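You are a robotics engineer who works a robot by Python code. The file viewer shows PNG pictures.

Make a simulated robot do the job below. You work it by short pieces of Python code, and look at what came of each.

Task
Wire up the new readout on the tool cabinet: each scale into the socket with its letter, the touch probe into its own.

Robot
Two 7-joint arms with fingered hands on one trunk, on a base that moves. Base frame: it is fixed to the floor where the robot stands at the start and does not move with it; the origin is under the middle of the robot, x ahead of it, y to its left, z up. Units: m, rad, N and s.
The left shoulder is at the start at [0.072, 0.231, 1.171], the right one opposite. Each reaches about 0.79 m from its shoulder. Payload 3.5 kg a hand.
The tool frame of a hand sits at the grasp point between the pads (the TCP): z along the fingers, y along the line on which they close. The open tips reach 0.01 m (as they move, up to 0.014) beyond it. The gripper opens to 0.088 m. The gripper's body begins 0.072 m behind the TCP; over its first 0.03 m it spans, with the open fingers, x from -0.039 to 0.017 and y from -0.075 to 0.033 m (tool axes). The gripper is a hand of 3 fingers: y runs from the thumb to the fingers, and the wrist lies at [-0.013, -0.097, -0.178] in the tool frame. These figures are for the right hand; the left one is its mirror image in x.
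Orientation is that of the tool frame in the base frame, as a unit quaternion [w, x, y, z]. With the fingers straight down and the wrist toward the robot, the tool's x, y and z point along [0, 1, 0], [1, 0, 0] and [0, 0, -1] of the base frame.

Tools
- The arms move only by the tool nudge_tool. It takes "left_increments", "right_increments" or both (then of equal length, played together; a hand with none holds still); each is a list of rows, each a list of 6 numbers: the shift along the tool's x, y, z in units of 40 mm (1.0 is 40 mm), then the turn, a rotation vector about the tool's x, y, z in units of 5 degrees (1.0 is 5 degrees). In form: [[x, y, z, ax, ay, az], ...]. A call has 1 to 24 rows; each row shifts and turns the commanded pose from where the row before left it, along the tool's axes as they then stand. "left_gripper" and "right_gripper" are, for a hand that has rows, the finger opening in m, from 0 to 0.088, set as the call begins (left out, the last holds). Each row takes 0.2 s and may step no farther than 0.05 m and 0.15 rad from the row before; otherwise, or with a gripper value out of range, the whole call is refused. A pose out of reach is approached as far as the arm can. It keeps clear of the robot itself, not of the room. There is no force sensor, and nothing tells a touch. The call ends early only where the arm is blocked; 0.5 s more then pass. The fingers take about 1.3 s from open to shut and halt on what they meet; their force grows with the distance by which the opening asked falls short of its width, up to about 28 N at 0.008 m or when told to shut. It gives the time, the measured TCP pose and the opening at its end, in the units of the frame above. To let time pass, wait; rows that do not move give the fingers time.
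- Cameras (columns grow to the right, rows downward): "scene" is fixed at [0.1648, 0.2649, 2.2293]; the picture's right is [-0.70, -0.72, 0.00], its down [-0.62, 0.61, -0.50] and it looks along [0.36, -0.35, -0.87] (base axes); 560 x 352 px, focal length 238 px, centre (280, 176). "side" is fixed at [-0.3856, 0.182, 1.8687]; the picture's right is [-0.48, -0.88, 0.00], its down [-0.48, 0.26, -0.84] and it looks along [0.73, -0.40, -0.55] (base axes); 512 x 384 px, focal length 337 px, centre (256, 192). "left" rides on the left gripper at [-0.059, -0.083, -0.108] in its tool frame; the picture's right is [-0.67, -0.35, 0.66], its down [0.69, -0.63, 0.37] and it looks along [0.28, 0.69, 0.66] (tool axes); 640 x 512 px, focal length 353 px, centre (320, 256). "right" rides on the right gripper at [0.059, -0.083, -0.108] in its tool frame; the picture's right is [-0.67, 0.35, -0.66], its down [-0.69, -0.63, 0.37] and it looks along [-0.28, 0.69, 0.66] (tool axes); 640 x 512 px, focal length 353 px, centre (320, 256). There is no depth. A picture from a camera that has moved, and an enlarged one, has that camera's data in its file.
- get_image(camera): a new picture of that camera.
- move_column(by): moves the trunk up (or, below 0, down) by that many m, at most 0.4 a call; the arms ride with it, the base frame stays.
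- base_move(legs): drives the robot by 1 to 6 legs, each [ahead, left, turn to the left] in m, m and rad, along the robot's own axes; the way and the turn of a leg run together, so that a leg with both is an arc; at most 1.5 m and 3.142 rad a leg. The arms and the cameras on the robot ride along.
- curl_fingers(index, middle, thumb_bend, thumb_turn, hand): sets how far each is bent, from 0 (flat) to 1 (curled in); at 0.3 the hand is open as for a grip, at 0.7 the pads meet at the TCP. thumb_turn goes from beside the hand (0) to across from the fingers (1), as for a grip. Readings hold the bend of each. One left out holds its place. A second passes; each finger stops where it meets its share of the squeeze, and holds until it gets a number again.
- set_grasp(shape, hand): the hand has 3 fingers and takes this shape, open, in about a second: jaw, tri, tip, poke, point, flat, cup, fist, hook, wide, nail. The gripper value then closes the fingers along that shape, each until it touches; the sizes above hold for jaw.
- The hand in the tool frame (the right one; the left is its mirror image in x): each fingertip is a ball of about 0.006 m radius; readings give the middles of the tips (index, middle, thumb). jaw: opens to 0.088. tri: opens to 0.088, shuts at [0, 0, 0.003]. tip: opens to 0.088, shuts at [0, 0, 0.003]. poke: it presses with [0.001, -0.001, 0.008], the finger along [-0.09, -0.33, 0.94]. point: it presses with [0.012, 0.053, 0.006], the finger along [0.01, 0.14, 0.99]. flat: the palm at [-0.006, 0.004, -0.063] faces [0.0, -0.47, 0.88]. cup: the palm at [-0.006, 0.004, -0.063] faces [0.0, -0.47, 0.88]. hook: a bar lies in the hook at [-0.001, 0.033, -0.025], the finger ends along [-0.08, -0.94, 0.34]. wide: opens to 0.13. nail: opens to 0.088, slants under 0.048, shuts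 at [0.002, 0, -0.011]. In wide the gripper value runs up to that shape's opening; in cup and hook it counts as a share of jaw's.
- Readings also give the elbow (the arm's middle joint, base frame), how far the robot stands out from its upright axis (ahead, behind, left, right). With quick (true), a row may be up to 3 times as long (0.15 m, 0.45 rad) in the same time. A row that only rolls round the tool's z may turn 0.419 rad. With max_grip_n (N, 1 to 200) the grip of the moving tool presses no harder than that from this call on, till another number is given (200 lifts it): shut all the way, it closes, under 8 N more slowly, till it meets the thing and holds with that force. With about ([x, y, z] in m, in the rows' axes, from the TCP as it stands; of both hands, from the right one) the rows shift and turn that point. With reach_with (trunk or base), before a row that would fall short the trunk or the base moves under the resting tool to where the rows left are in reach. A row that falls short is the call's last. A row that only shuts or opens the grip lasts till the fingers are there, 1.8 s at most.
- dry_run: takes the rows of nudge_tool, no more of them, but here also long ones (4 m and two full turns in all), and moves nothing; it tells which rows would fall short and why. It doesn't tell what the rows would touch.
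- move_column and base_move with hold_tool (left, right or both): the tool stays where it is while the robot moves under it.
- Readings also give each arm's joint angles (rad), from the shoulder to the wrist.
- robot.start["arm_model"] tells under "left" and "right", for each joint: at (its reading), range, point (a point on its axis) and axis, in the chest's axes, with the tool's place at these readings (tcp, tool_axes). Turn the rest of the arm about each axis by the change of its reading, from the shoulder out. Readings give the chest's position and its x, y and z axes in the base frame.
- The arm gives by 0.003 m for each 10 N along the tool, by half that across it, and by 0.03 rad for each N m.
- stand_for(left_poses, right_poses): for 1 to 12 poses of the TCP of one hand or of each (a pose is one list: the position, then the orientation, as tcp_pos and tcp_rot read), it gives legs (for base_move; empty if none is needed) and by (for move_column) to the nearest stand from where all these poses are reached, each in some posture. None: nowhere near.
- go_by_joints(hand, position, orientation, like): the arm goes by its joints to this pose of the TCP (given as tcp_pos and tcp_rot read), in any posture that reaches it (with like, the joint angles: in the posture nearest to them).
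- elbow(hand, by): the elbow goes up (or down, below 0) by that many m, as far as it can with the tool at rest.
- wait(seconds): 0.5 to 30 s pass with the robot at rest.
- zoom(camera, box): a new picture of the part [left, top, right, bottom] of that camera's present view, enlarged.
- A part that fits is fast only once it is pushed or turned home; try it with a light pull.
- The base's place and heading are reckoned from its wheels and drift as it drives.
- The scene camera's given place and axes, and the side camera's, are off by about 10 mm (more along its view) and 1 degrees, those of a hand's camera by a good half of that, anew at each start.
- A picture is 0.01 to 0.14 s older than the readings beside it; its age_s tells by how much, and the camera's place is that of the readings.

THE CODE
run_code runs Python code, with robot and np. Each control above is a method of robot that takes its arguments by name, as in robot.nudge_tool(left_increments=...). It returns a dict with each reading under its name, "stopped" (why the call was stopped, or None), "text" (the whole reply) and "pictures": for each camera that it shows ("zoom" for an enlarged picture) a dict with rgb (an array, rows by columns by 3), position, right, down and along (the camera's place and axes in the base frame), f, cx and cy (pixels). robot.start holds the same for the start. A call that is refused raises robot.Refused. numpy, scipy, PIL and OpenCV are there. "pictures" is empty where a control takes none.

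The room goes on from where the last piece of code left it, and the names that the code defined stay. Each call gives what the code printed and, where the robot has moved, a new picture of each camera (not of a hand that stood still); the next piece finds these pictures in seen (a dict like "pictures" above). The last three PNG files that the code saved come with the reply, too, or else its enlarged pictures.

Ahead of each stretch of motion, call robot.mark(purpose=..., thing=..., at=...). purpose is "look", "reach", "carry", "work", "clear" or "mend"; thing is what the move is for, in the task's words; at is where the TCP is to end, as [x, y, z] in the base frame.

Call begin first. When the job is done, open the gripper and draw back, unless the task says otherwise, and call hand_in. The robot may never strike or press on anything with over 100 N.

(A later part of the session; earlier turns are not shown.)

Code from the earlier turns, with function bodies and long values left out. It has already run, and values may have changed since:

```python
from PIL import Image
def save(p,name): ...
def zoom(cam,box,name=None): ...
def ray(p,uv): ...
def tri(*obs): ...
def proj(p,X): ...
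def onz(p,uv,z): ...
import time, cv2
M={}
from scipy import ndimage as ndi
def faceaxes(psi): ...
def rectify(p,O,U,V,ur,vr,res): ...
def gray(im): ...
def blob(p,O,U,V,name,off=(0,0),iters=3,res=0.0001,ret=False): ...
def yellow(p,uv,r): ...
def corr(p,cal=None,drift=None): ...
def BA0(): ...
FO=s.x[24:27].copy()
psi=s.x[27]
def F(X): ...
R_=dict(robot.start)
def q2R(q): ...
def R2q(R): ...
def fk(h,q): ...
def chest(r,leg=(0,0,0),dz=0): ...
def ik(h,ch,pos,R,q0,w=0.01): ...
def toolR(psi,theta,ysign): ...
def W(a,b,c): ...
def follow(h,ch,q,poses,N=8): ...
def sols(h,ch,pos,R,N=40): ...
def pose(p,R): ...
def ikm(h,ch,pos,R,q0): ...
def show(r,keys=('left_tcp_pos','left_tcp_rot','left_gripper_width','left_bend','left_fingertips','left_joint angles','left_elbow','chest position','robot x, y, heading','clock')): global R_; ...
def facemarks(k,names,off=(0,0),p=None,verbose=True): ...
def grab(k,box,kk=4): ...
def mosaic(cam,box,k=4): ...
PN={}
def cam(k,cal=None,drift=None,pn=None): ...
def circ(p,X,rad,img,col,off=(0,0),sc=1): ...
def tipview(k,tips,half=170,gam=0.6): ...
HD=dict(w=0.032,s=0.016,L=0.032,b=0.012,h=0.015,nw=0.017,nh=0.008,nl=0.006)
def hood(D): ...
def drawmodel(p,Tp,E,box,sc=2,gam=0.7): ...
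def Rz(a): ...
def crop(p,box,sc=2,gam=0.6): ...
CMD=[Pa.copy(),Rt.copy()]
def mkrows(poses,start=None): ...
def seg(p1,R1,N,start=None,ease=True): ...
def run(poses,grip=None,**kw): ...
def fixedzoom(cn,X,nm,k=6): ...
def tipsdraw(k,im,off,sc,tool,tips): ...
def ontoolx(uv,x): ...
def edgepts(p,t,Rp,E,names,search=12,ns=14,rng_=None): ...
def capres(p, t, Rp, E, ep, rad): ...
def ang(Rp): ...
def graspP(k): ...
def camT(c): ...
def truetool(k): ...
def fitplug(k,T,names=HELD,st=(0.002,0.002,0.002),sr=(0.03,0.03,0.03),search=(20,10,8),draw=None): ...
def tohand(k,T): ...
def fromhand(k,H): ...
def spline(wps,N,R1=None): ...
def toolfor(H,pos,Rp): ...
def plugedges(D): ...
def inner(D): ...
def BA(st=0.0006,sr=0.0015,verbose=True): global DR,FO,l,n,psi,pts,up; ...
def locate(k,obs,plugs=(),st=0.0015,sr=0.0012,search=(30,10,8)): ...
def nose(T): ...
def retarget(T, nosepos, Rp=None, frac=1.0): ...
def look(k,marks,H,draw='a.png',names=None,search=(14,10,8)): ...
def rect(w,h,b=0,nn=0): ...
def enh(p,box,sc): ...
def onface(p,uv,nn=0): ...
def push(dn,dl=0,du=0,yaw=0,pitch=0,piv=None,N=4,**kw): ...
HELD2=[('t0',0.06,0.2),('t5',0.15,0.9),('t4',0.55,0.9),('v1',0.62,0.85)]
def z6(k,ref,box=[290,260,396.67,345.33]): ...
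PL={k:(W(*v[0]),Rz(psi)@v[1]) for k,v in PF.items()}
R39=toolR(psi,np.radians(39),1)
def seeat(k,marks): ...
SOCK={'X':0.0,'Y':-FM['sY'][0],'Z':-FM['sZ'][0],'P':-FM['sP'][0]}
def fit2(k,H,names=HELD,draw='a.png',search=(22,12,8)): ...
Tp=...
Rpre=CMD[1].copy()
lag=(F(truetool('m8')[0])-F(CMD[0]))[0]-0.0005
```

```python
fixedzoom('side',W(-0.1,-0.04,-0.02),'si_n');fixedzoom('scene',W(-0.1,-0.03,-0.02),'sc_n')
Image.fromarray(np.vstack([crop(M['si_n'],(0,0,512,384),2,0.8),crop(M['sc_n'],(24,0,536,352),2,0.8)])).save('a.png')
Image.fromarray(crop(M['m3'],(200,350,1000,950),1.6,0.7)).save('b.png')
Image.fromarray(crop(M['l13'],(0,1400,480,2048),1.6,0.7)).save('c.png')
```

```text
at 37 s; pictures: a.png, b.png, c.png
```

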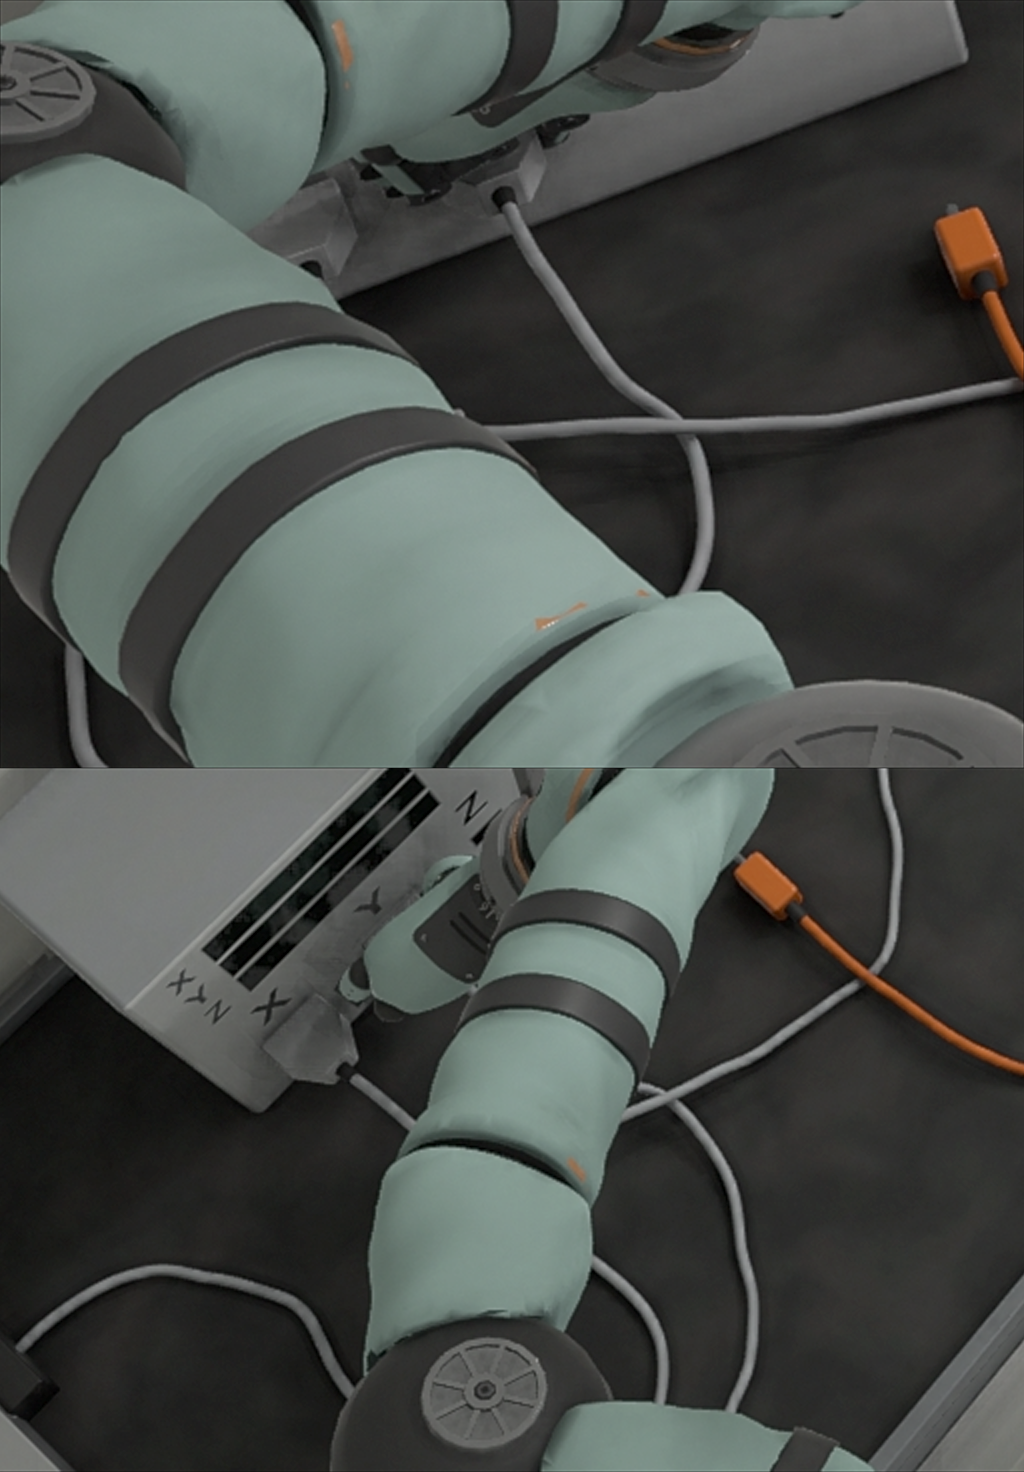

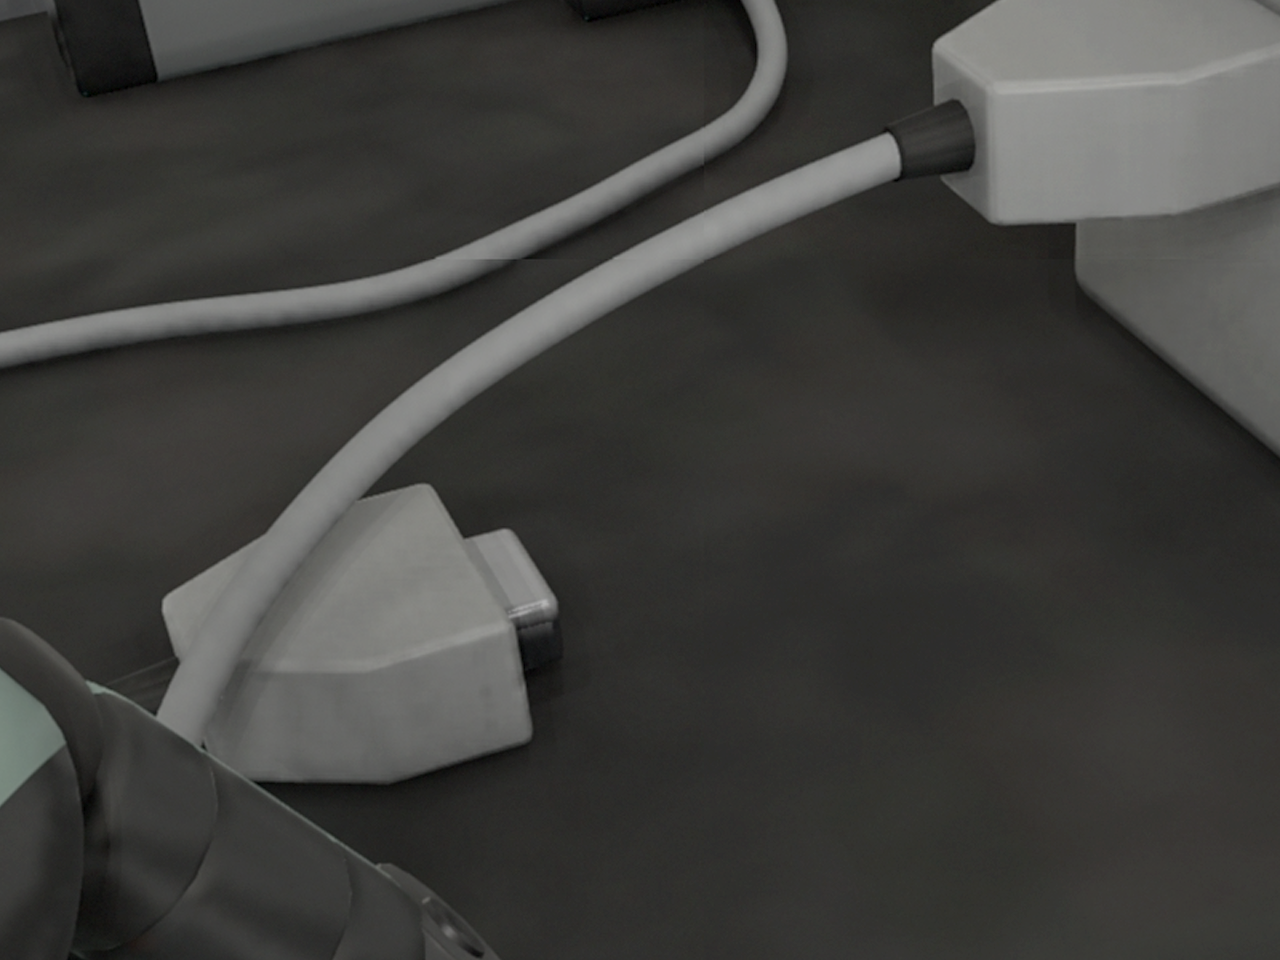

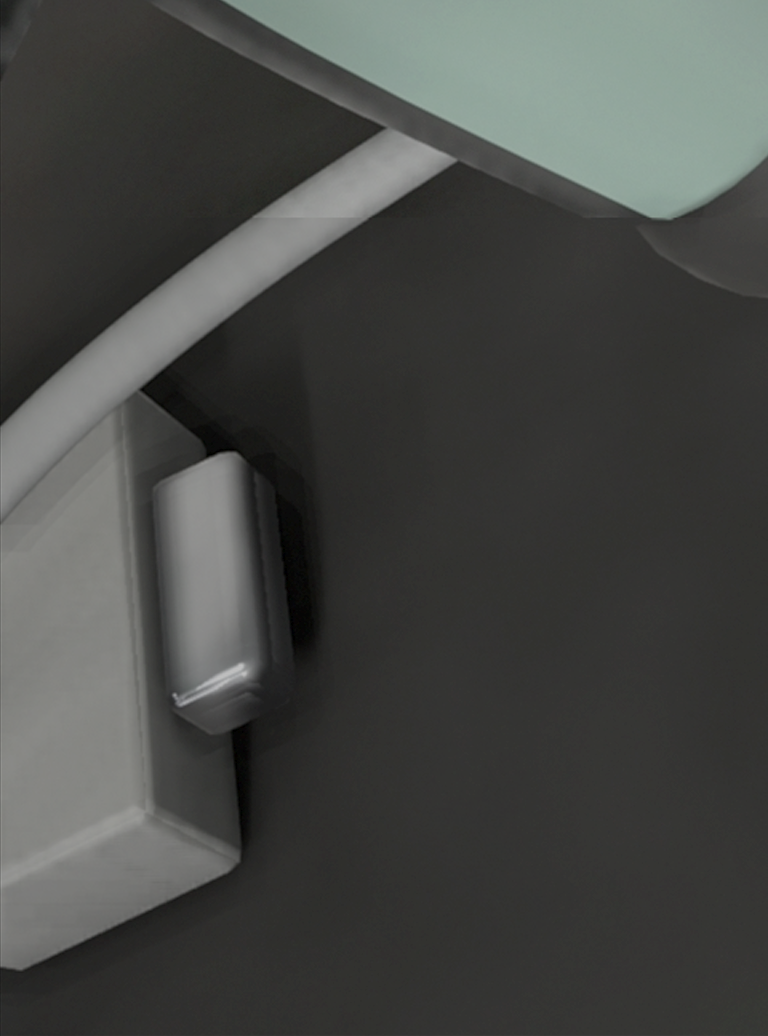

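```python
Image.fromarray(crop(M['si12'],(50,160,450,340),3.2,0.8)).save('a.png')
for uv in [(895,157),(780,200),(650,262),(520,337),(420,410),(340,487),(270,570),(215,655),(180,725)]:
    o,d=ray(cam('m3'),(200+uv[0]/1.6,350+uv[1]/1.6));ts=np.arange(0.15,0.3,0.0003);X=o+ts[:,None]*d
    q=proj(cam('si12'),X);g=cv2.GaussianBlur(gray(M['si12']['rgb']),(0,0),1.5);v=ndi.map_coordinates(g,[q[:,1]-.5,q[:,0]-.5],order=1)
    f=F(X);ok=(f[:,2]>-0.03)&(f[:,2]<0.003);i=np.argmax(v*ok);print(uv,(f[i]*1000).round(1),q[i].round(),v[i].round())
```

```text
(895, 157) [-22.5  39.1 -19.1] [ 43. 234.] 116.0
(780, 200) [-43.2  24.4 -14.2] [ 73. 237.] 110.0
(650, 262) [-52.9  46.2 -27.8] [ 44. 276.] 119.0
(520, 337) [-76.   24.2 -22.4] [ 88. 276.] 126.0
(420, 410) [-91.5   9.9 -20.6] [117. 279.] 125.0
(340, 487) [-103.1    0.4  -21.9] [138. 285.] 126.0
(270, 570) [-114.5  -23.9  -15.1] [182. 271.] 93.0
(215, 655) [-121.   -14.1  -28.3] [173. 300.] 89.0
(180, 725) [-127.2  -43.2  -16.3] [220. 271.] 90.0
at 37 s; pictures: a.png
```

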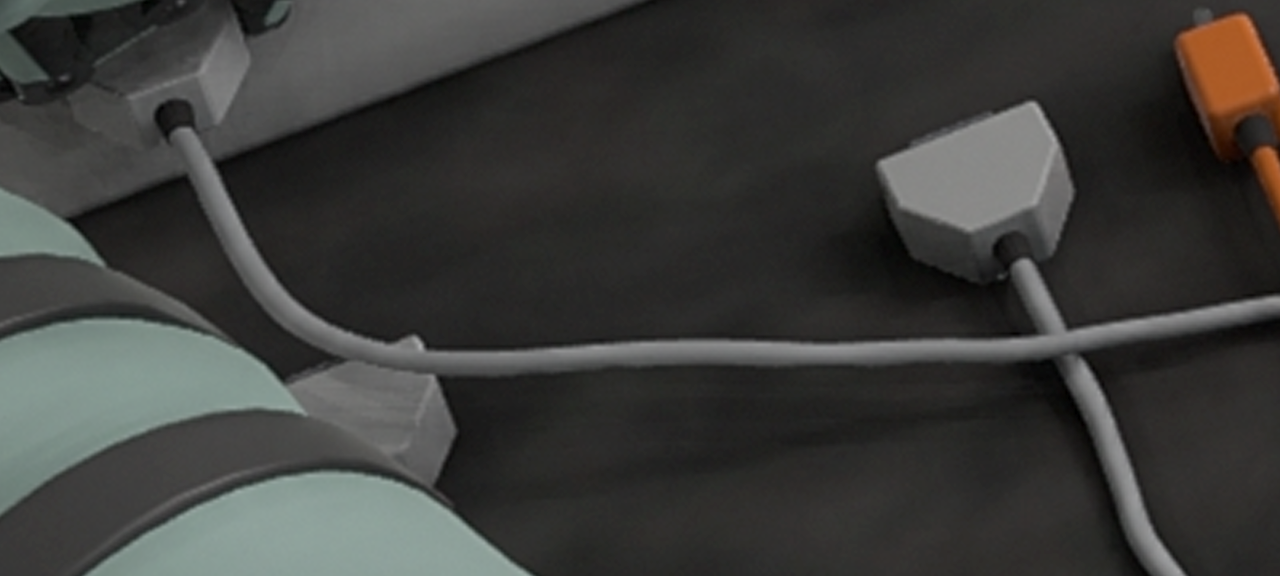

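```python
cur=np.array([(182,132),(205,180),(232,235),(265,290),(305,325),(360,348),(420,360),(480,363),(560,358),(680,351),(800,353),(950,351),(1060,345)])/3.2+[50,160]
from scipy.interpolate import interp1d
cu=interp1d(np.arange(len(cur)),cur,axis=0,kind='quadratic')(np.linspace(0,len(cur)-1,600))
CX=[]
for uv in [(895,157),(780,200),(650,262),(520,337),(420,410),(340,487),(270,570),(215,655),(180,725)]:
    o,d=ray(cam('m3'),(200+uv[0]/1.6,350+uv[1]/1.6));ts=np.arange(0.15,0.3,0.0003);X=o+ts[:,None]*d
    q=proj(cam('si12'),X);dd=np.linalg.norm(q[:,None]-cu[None],axis=2).min(1);i=np.argmin(dd);CX.append(X[i]);print(uv,(F(X[i])*1000).round(1),dd[i].round(1))
for uv in cur[7:]: print([(F(onz(cam('si12'),uv,FO[2]+h))*1000).round(0) for h in(-0.02,-0.03)])
im=crop(M['sc_m1'],(130,110,330,280),5,0.8)
for X in CX: cv2.circle(im,tuple(((proj(cam('sc_m1'),X)-[130,110])*5).astype(int)),4,(255,0,0),-1)
Image.fromarray(im).save('a.png')
```

```text
(895, 157) [-39.3  -0.1  -1.6] 0.2
(780, 200) [-52.6  -1.   -2.7] 0.3
(650, 262) [-67.4  -1.7  -5.4] 0.3
(520, 337) [-82.4  -3.2  -9. ] 0.2
(420, 410) [-94.5  -7.  -12. ] 0.1
(340, 487) [-104.9  -13.7  -14.2] 0.1
(270, 570) [-114.4  -22.8  -15.7] 0.2
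(215, 655) [-122.1  -33.5  -16.4] 0.2
(180, 725) [-127.1  -42.4  -16.8] 0.1
[array([-117.,  -33.,  -20.]), array([-105.,  -33.,  -30.])]
[array([-125.,  -45.,  -20.]), array([-112.,  -46.,  -30.])]
[array([-137.,  -65.,  -20.]), array([-124.,  -65.,  -30.])]
[array([-151.,  -83.,  -20.]), array([-139.,  -84.,  -30.])]
[array([-167., -107.,  -20.]), array([-155., -108.,  -30.])]
[array([-178., -125.,  -20.]), array([-166., -126.,  -30.])]
at 37 s; pictures: a.png
```

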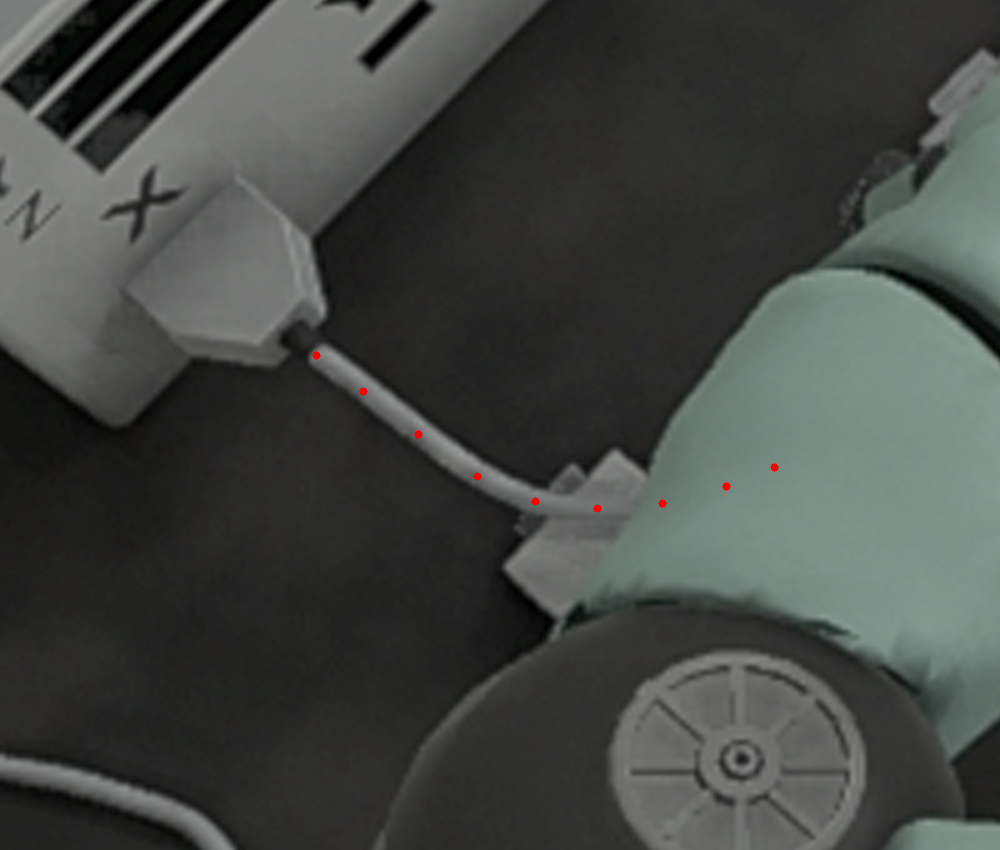

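```python
robot.mark(purpose='clear',thing="Y scale's plug",at=[float(v) for v in CMD[0]])
ps=spline([W(-0.026,-0.058,0.029),W(-0.085,-0.038,0.043),W(-0.142,-0.012,0.022),W(-0.153,-0.008,-0.008)],13,R39)
print(robot.dry_run(left_increments=mkrows(ps+[(W(-0.15,-0.008,-0.03),R39),(W(-0.104,-0.008,-0.03),R39),(W(-0.13,0.025,-0.02),R39)]))['text'])
r=run([(CMD[0].copy(),CMD[1].copy())],0.040)
if R_['left_gripper_width']>0.036:
    robot.mark(purpose='reach',thing="Z scale's plug",at=[float(v) for v in W(-0.1045,-0.008,-0.03)])
    r=run(ps,0.046)
    seeat('n1',['LX','LY','z','y'])
    Image.fromarray(drawmodel(cam('n1'),[PL['Z'],(W(0.0003,0,0),Rz(psi)),(W(0.0003,SOCK['Y'],0),Rz(psi))],plugedges(HD),(0,200,1920,2048),0.75)).save('a.png')
    fixedzoom('side',W(-0.12,-0.04,-0.02),'si_n');fixedzoom('scene',W(-0.1,-0.03,-0.02),'sc_n')
    Image.fromarray(np.vstack([crop(M['si_n'],(0,0,512,384),2,0.8),crop(M['sc_n'],(24,0,536,352),2,0.8)])).save('b.png')
```

```text
every row is in reach
left fingertips at the last pose, as now bent (base frame): [[0.693, 0.377, 0.978], [0.657, 0.352, 1.013], [0.697, 0.339, 0.978]]
stopped: None
  left_gripper_width 0.0406
  left_bend [0.51, 0.93, 0.51, 1.0]
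  left_fingertips [[-0.0001, 0.026, 0.003], [0.007, -0.0024, -0.0403], [-0.0002, -0.0265, 0.0029]]
  left_joint angles [1.808, 0.967, -1.733, 1.562, 1.726, -2.002, -2.674]
  clock 38.5
  tcp(face mm) [-12.1 -58.1   5.5] meas-cmd [-0.1 -1.6  0.2] rot err [-0.15  0.32  0.3 ]
stopped: None
  left_gripper_width 0.0455
  left_bend [0.49, 0.93, 0.5, 1.0]
  left_fingertips [[0.0, 0.0285, 0.0027], [0.0066, -0.0039, -0.0393], [0.0007, -0.0296, 0.0035]]
  left_joint angles [1.913, 1.295, -1.929, 2.274, 1.717, -2.136, -2.21]
  clock 41.6
  tcp(face mm) [-153.    -8.2   -8.3] meas-cmd [ 0.  -0.2 -0.3] rot err [-0.1   0.02  0.17]
none LY
none y
n1 px res [-131.5    0.4    2.2   -0.3] 
  corr rot [ 0.14  0.07 -0.05] t(face mm) [-5.51 -2.32  3.04] sd [0.48 0.42 0.3 ] TCP [-158.25  -11.83   -6.66] vs cmd [-5.25 -3.83  1.34]
none LY
none y
n1 px res [-126.8    0.3    2.3   -0.3] 
  corr rot [ 0.14  0.07 -0.04] t(face mm) [-4.12 -1.46  2.57] sd [0.46 0.41 0.29] TCP [-156.85  -10.97   -7.12] vs cmd [-3.85 -2.97  0.88]
at 42 s; pictures: scene, left, side, a.png, b.png
```

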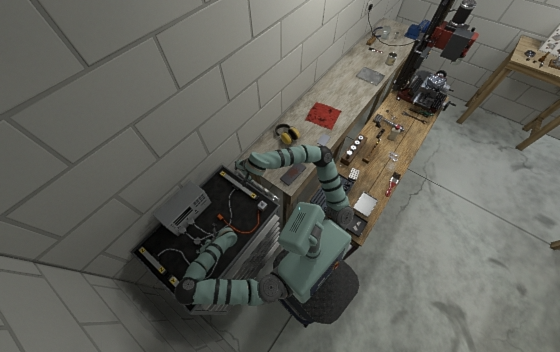

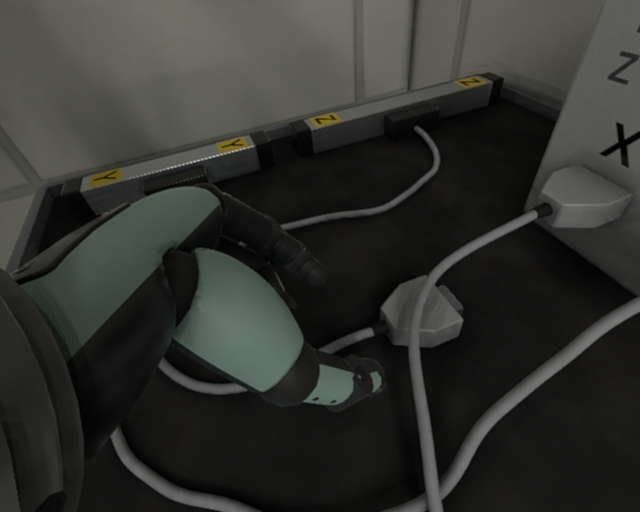

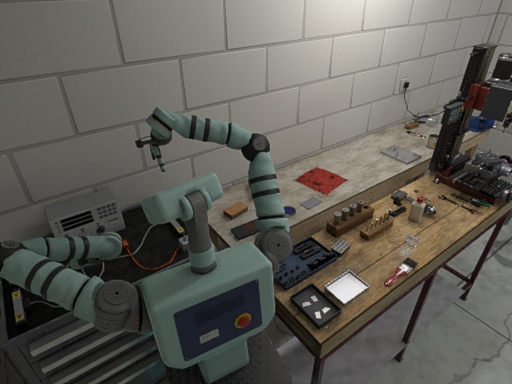

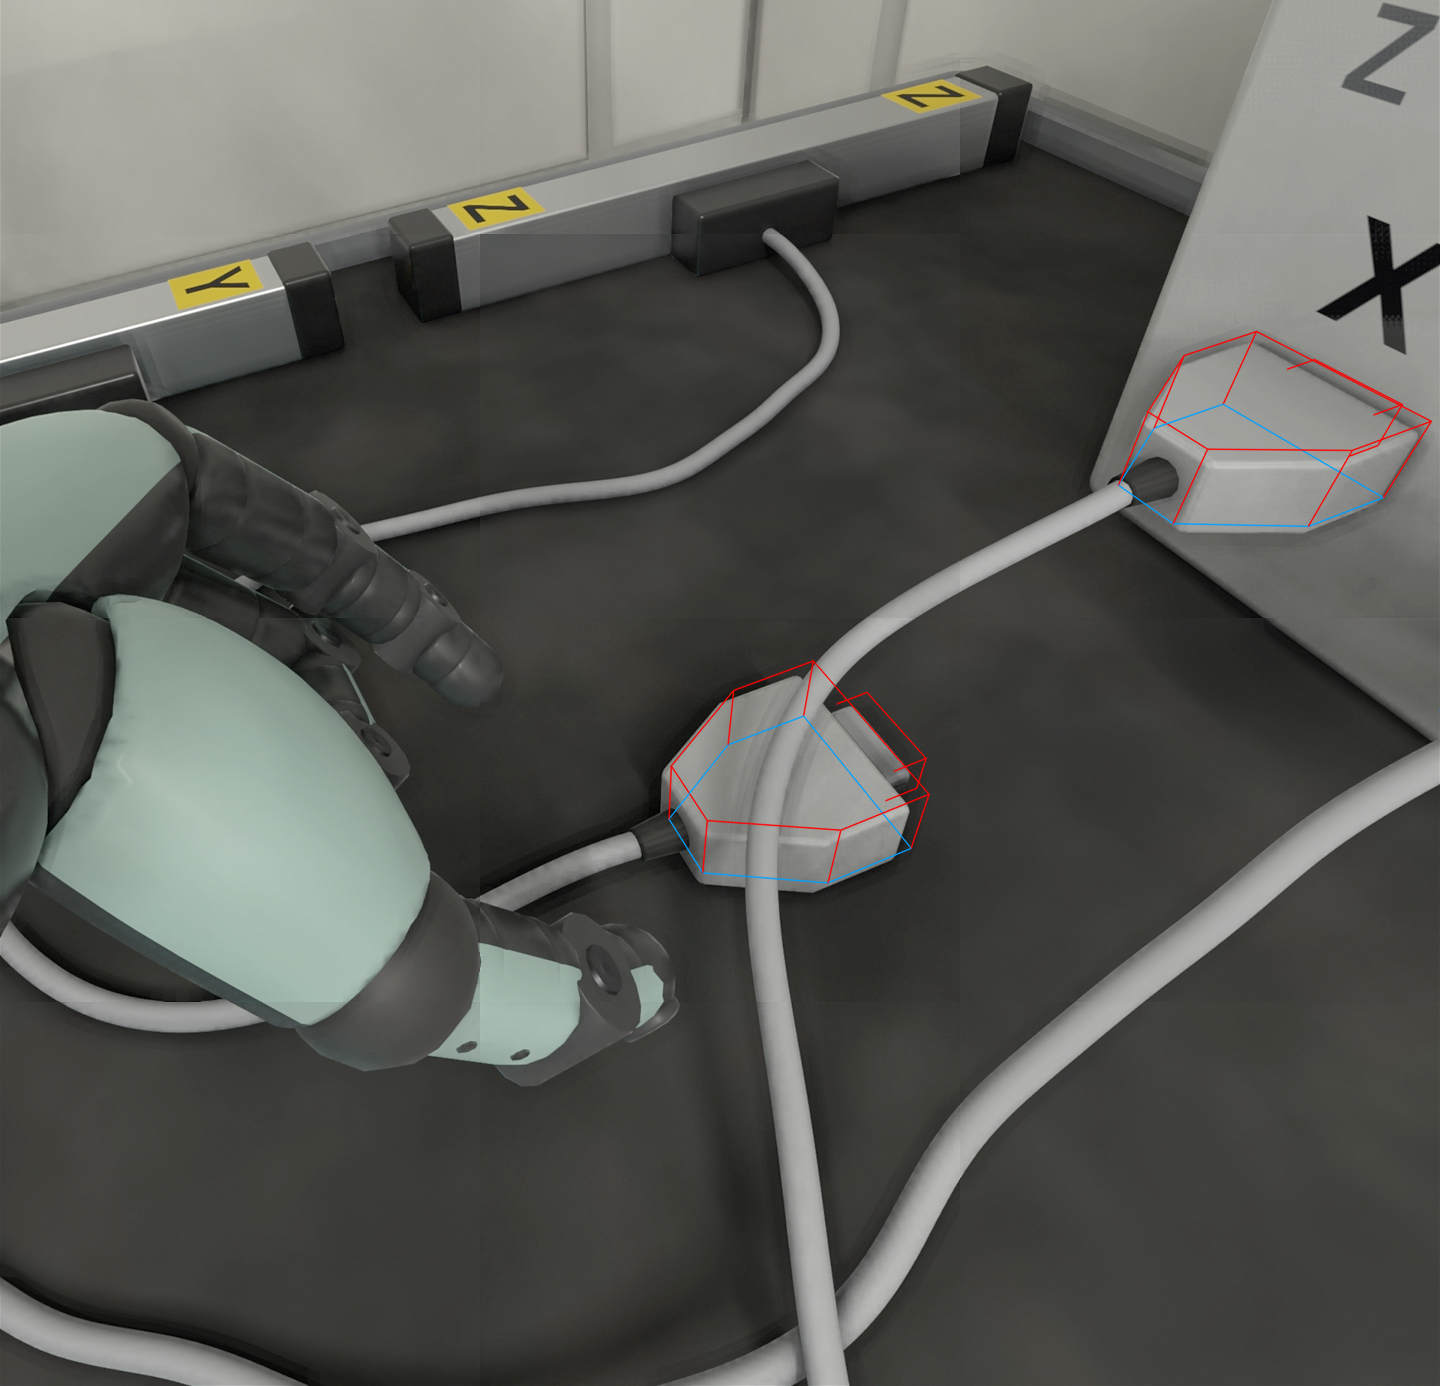

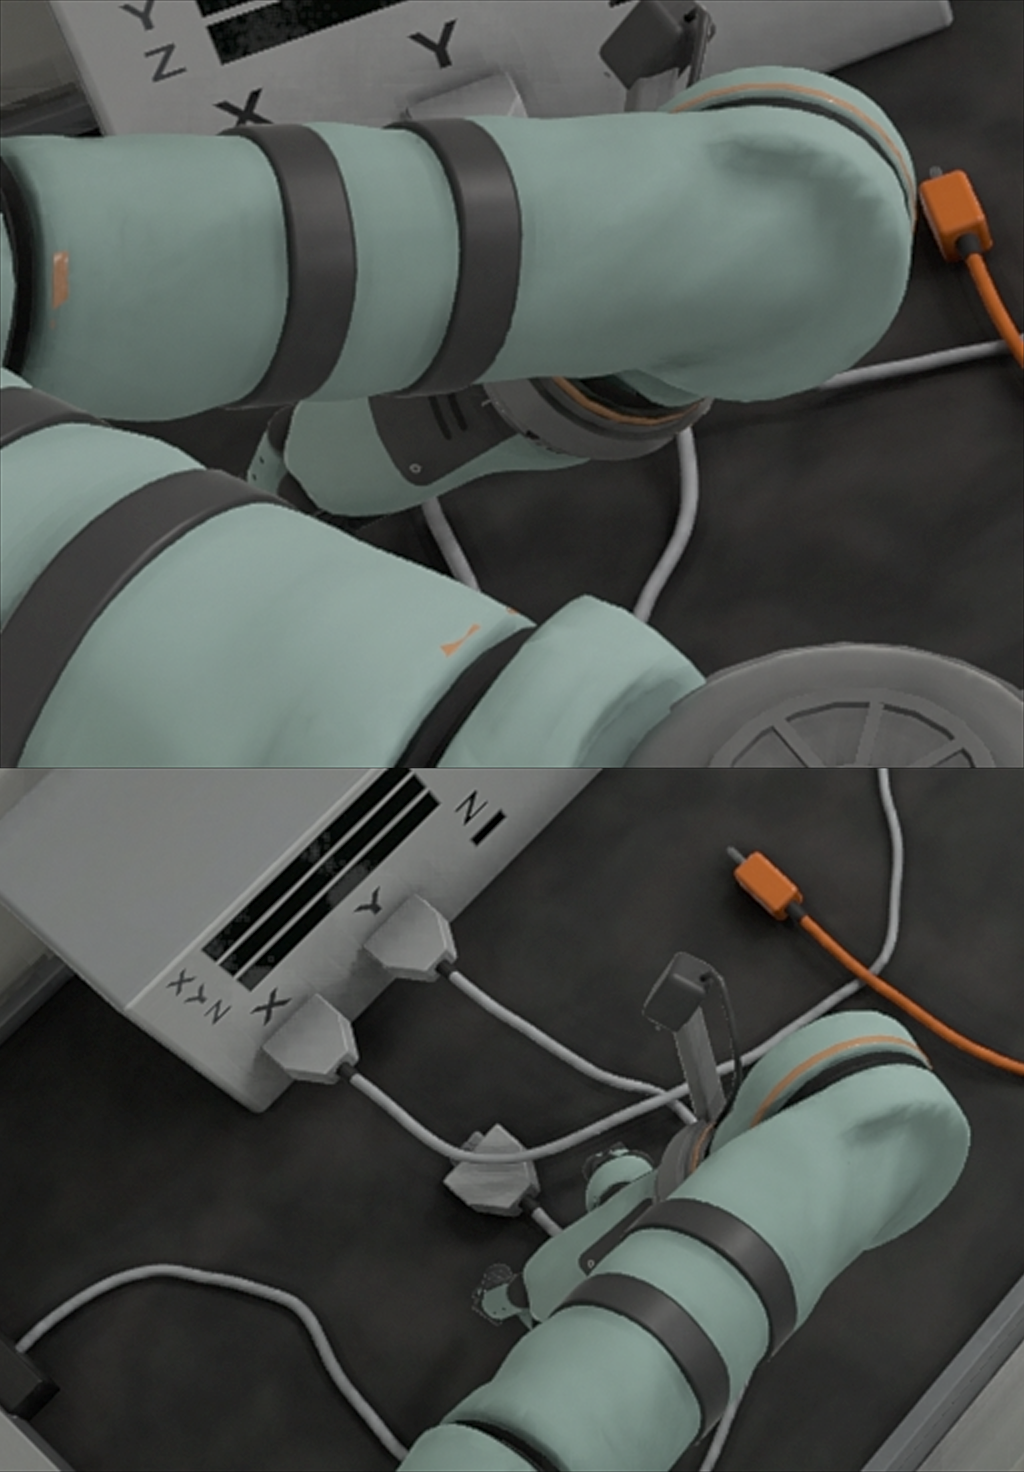

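```python
PN.pop('n1');PL['Xh']=(W(0.0003,0,0),Rz(psi))
o=facemarks('n1',['z'])
locate('n1',o,[('Z',['t4',('t5',0.1,0.6),'b1',('b2',0.1,0.3),('b2',0.7,0.9),'nf']),('Xh',['b2'])],search=(14,10,8))
Image.fromarray(drawmodel(cam('n1'),[PL['Z'],PL['Xh']],plugedges(HD),(700,500,1920,1500),1)).save('a.png')
uv=proj(cam('sc_n'),W(-0.08,-0.03,-0.02));Image.fromarray(drawmodel(cam('sc_n'),[PL['Z'],PL['Xh'],(W(0.0003,SOCK['Y'],0),Rz(psi))],plugedges(HD),(uv[0]-120,uv[1]-120,uv[0]+100,uv[1]+70),5)).save('b.png')
```

```text
n1 z [1851.5  274.2] [ 0.83 -1.  ] 41.8 [ 7.78 14.15]
n1 px res [-0.   0.3] 
  corr rot [-0.04 -0.04  0.1 ] t(face mm) [0.24 0.37 1.04] sd [0.11 0.13 0.18] TCP [-152.49   -9.14   -8.65] vs cmd [ 0.51 -1.14 -0.65]
at 42 s; pictures: a.png, b.png
```

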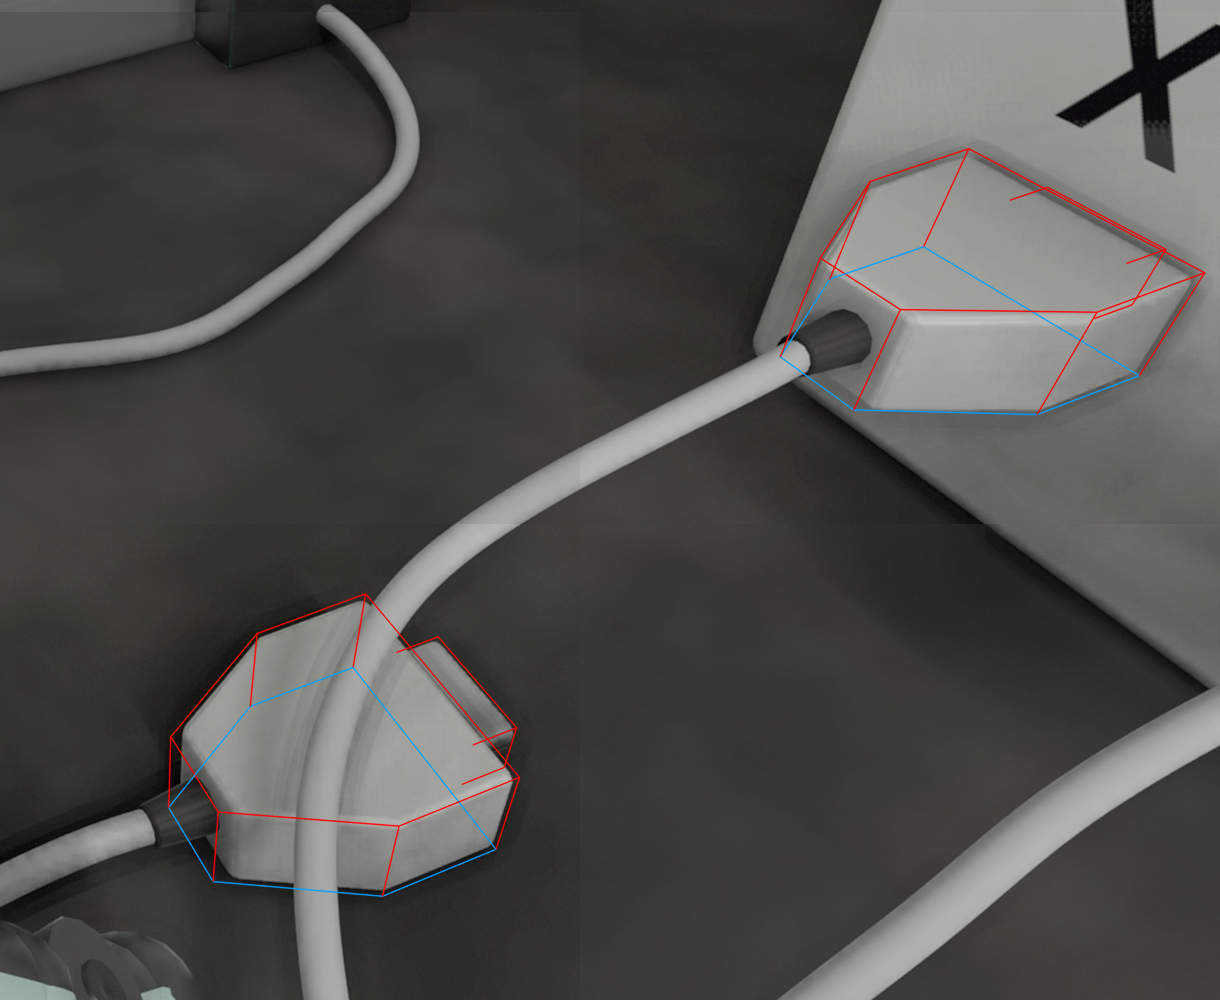

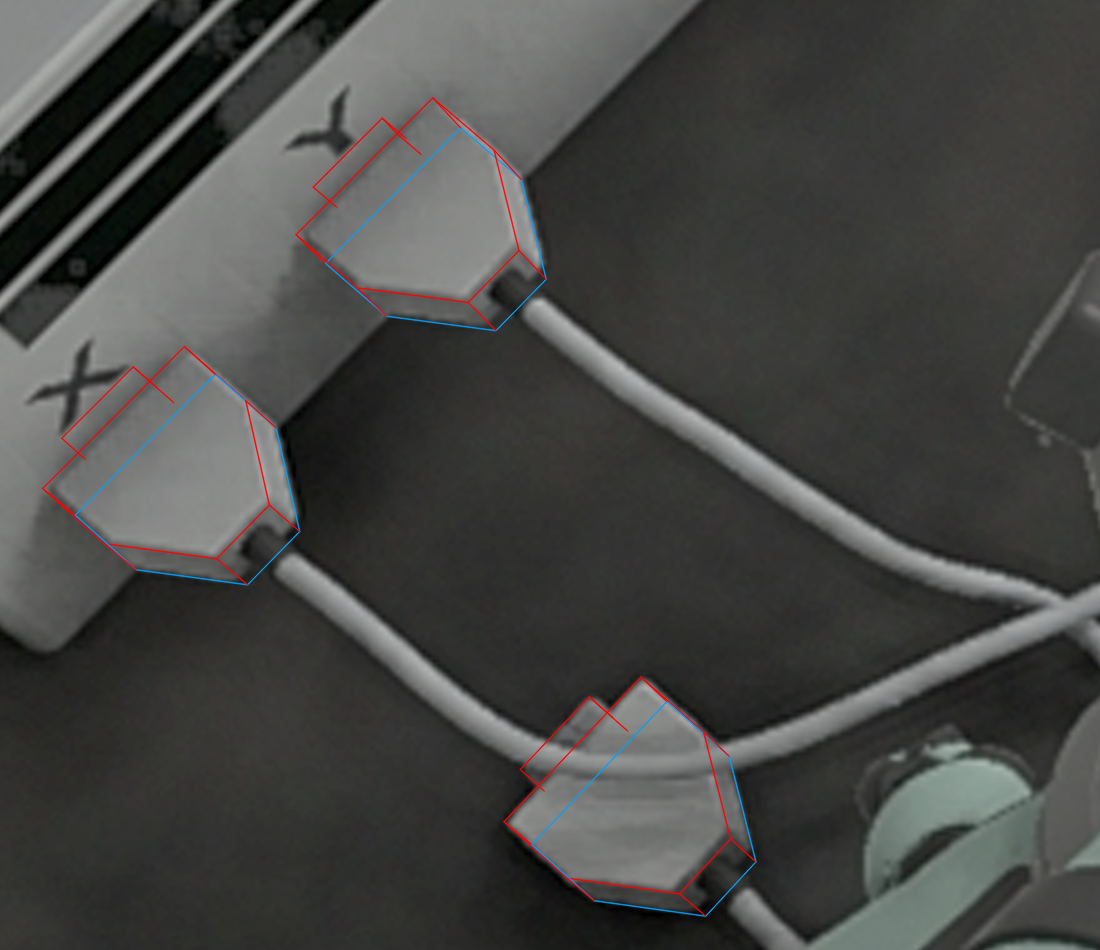

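```python
r=run(spline([W(-0.149,-0.008,-0.022),W(-0.138,-0.008,-0.0282),W(-0.12,-0.0081,-0.0292),W(-0.1046,-0.0081,-0.030)],10,R39))
grab('n2',[160,0,640,512]);o=facemarks('n2',['LX','LY','z'])
locate('n2',o)
Image.fromarray(drawmodel(cam('n2'),[PL['Z'],PL['Xh']],plugedges(HD),(0,200,1920,2048),0.75)).save('a.png')
fixedzoom('side',W(-0.12,-0.04,-0.02),'si_n');fixedzoom('scene',W(-0.1,-0.03,-0.02),'sc_n')
Image.fromarray(np.vstack([crop(M['si_n'],(0,0,512,384),2,0.8),crop(M['sc_n'],(24,0,536,352),2,0.8)])).save('b.png')
```

```text
stopped: None
  left_gripper_width 0.0461
  left_bend [0.49, 0.93, 0.49, 1.0]
  left_fingertips [[0.0, 0.0285, 0.0027], [0.0066, -0.0039, -0.0393], [0.001, -0.0303, 0.0016]]
  left_joint angles [1.813, 1.222, -1.878, 2.073, 1.599, -2.021, -2.363]
  clock 44.0
  tcp(face mm) [-105.    -9.6  -28.5] meas-cmd [-0.4 -1.5  1.5] rot err [-0.17  0.01  0.02]
n2 LX [1576.5  499.5] [0.53 0.77] 111.6 [12.75 16.89]
none LY
n2 z [1560.6  134.2] [0.6  0.65] 53.1 [ 8.09 14.31]
n2 px res [-0. -0.  0.  0.] 
  corr rot [-0.  0.  0.] t(face mm) [-0.19  0.11 -0.47] sd [0.23 0.28 0.16] TCP [-105.24  -10.25  -29.68] vs cmd [-0.64 -2.15  0.32]
at 44 s; pictures: scene, left, side, a.png, b.png
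```

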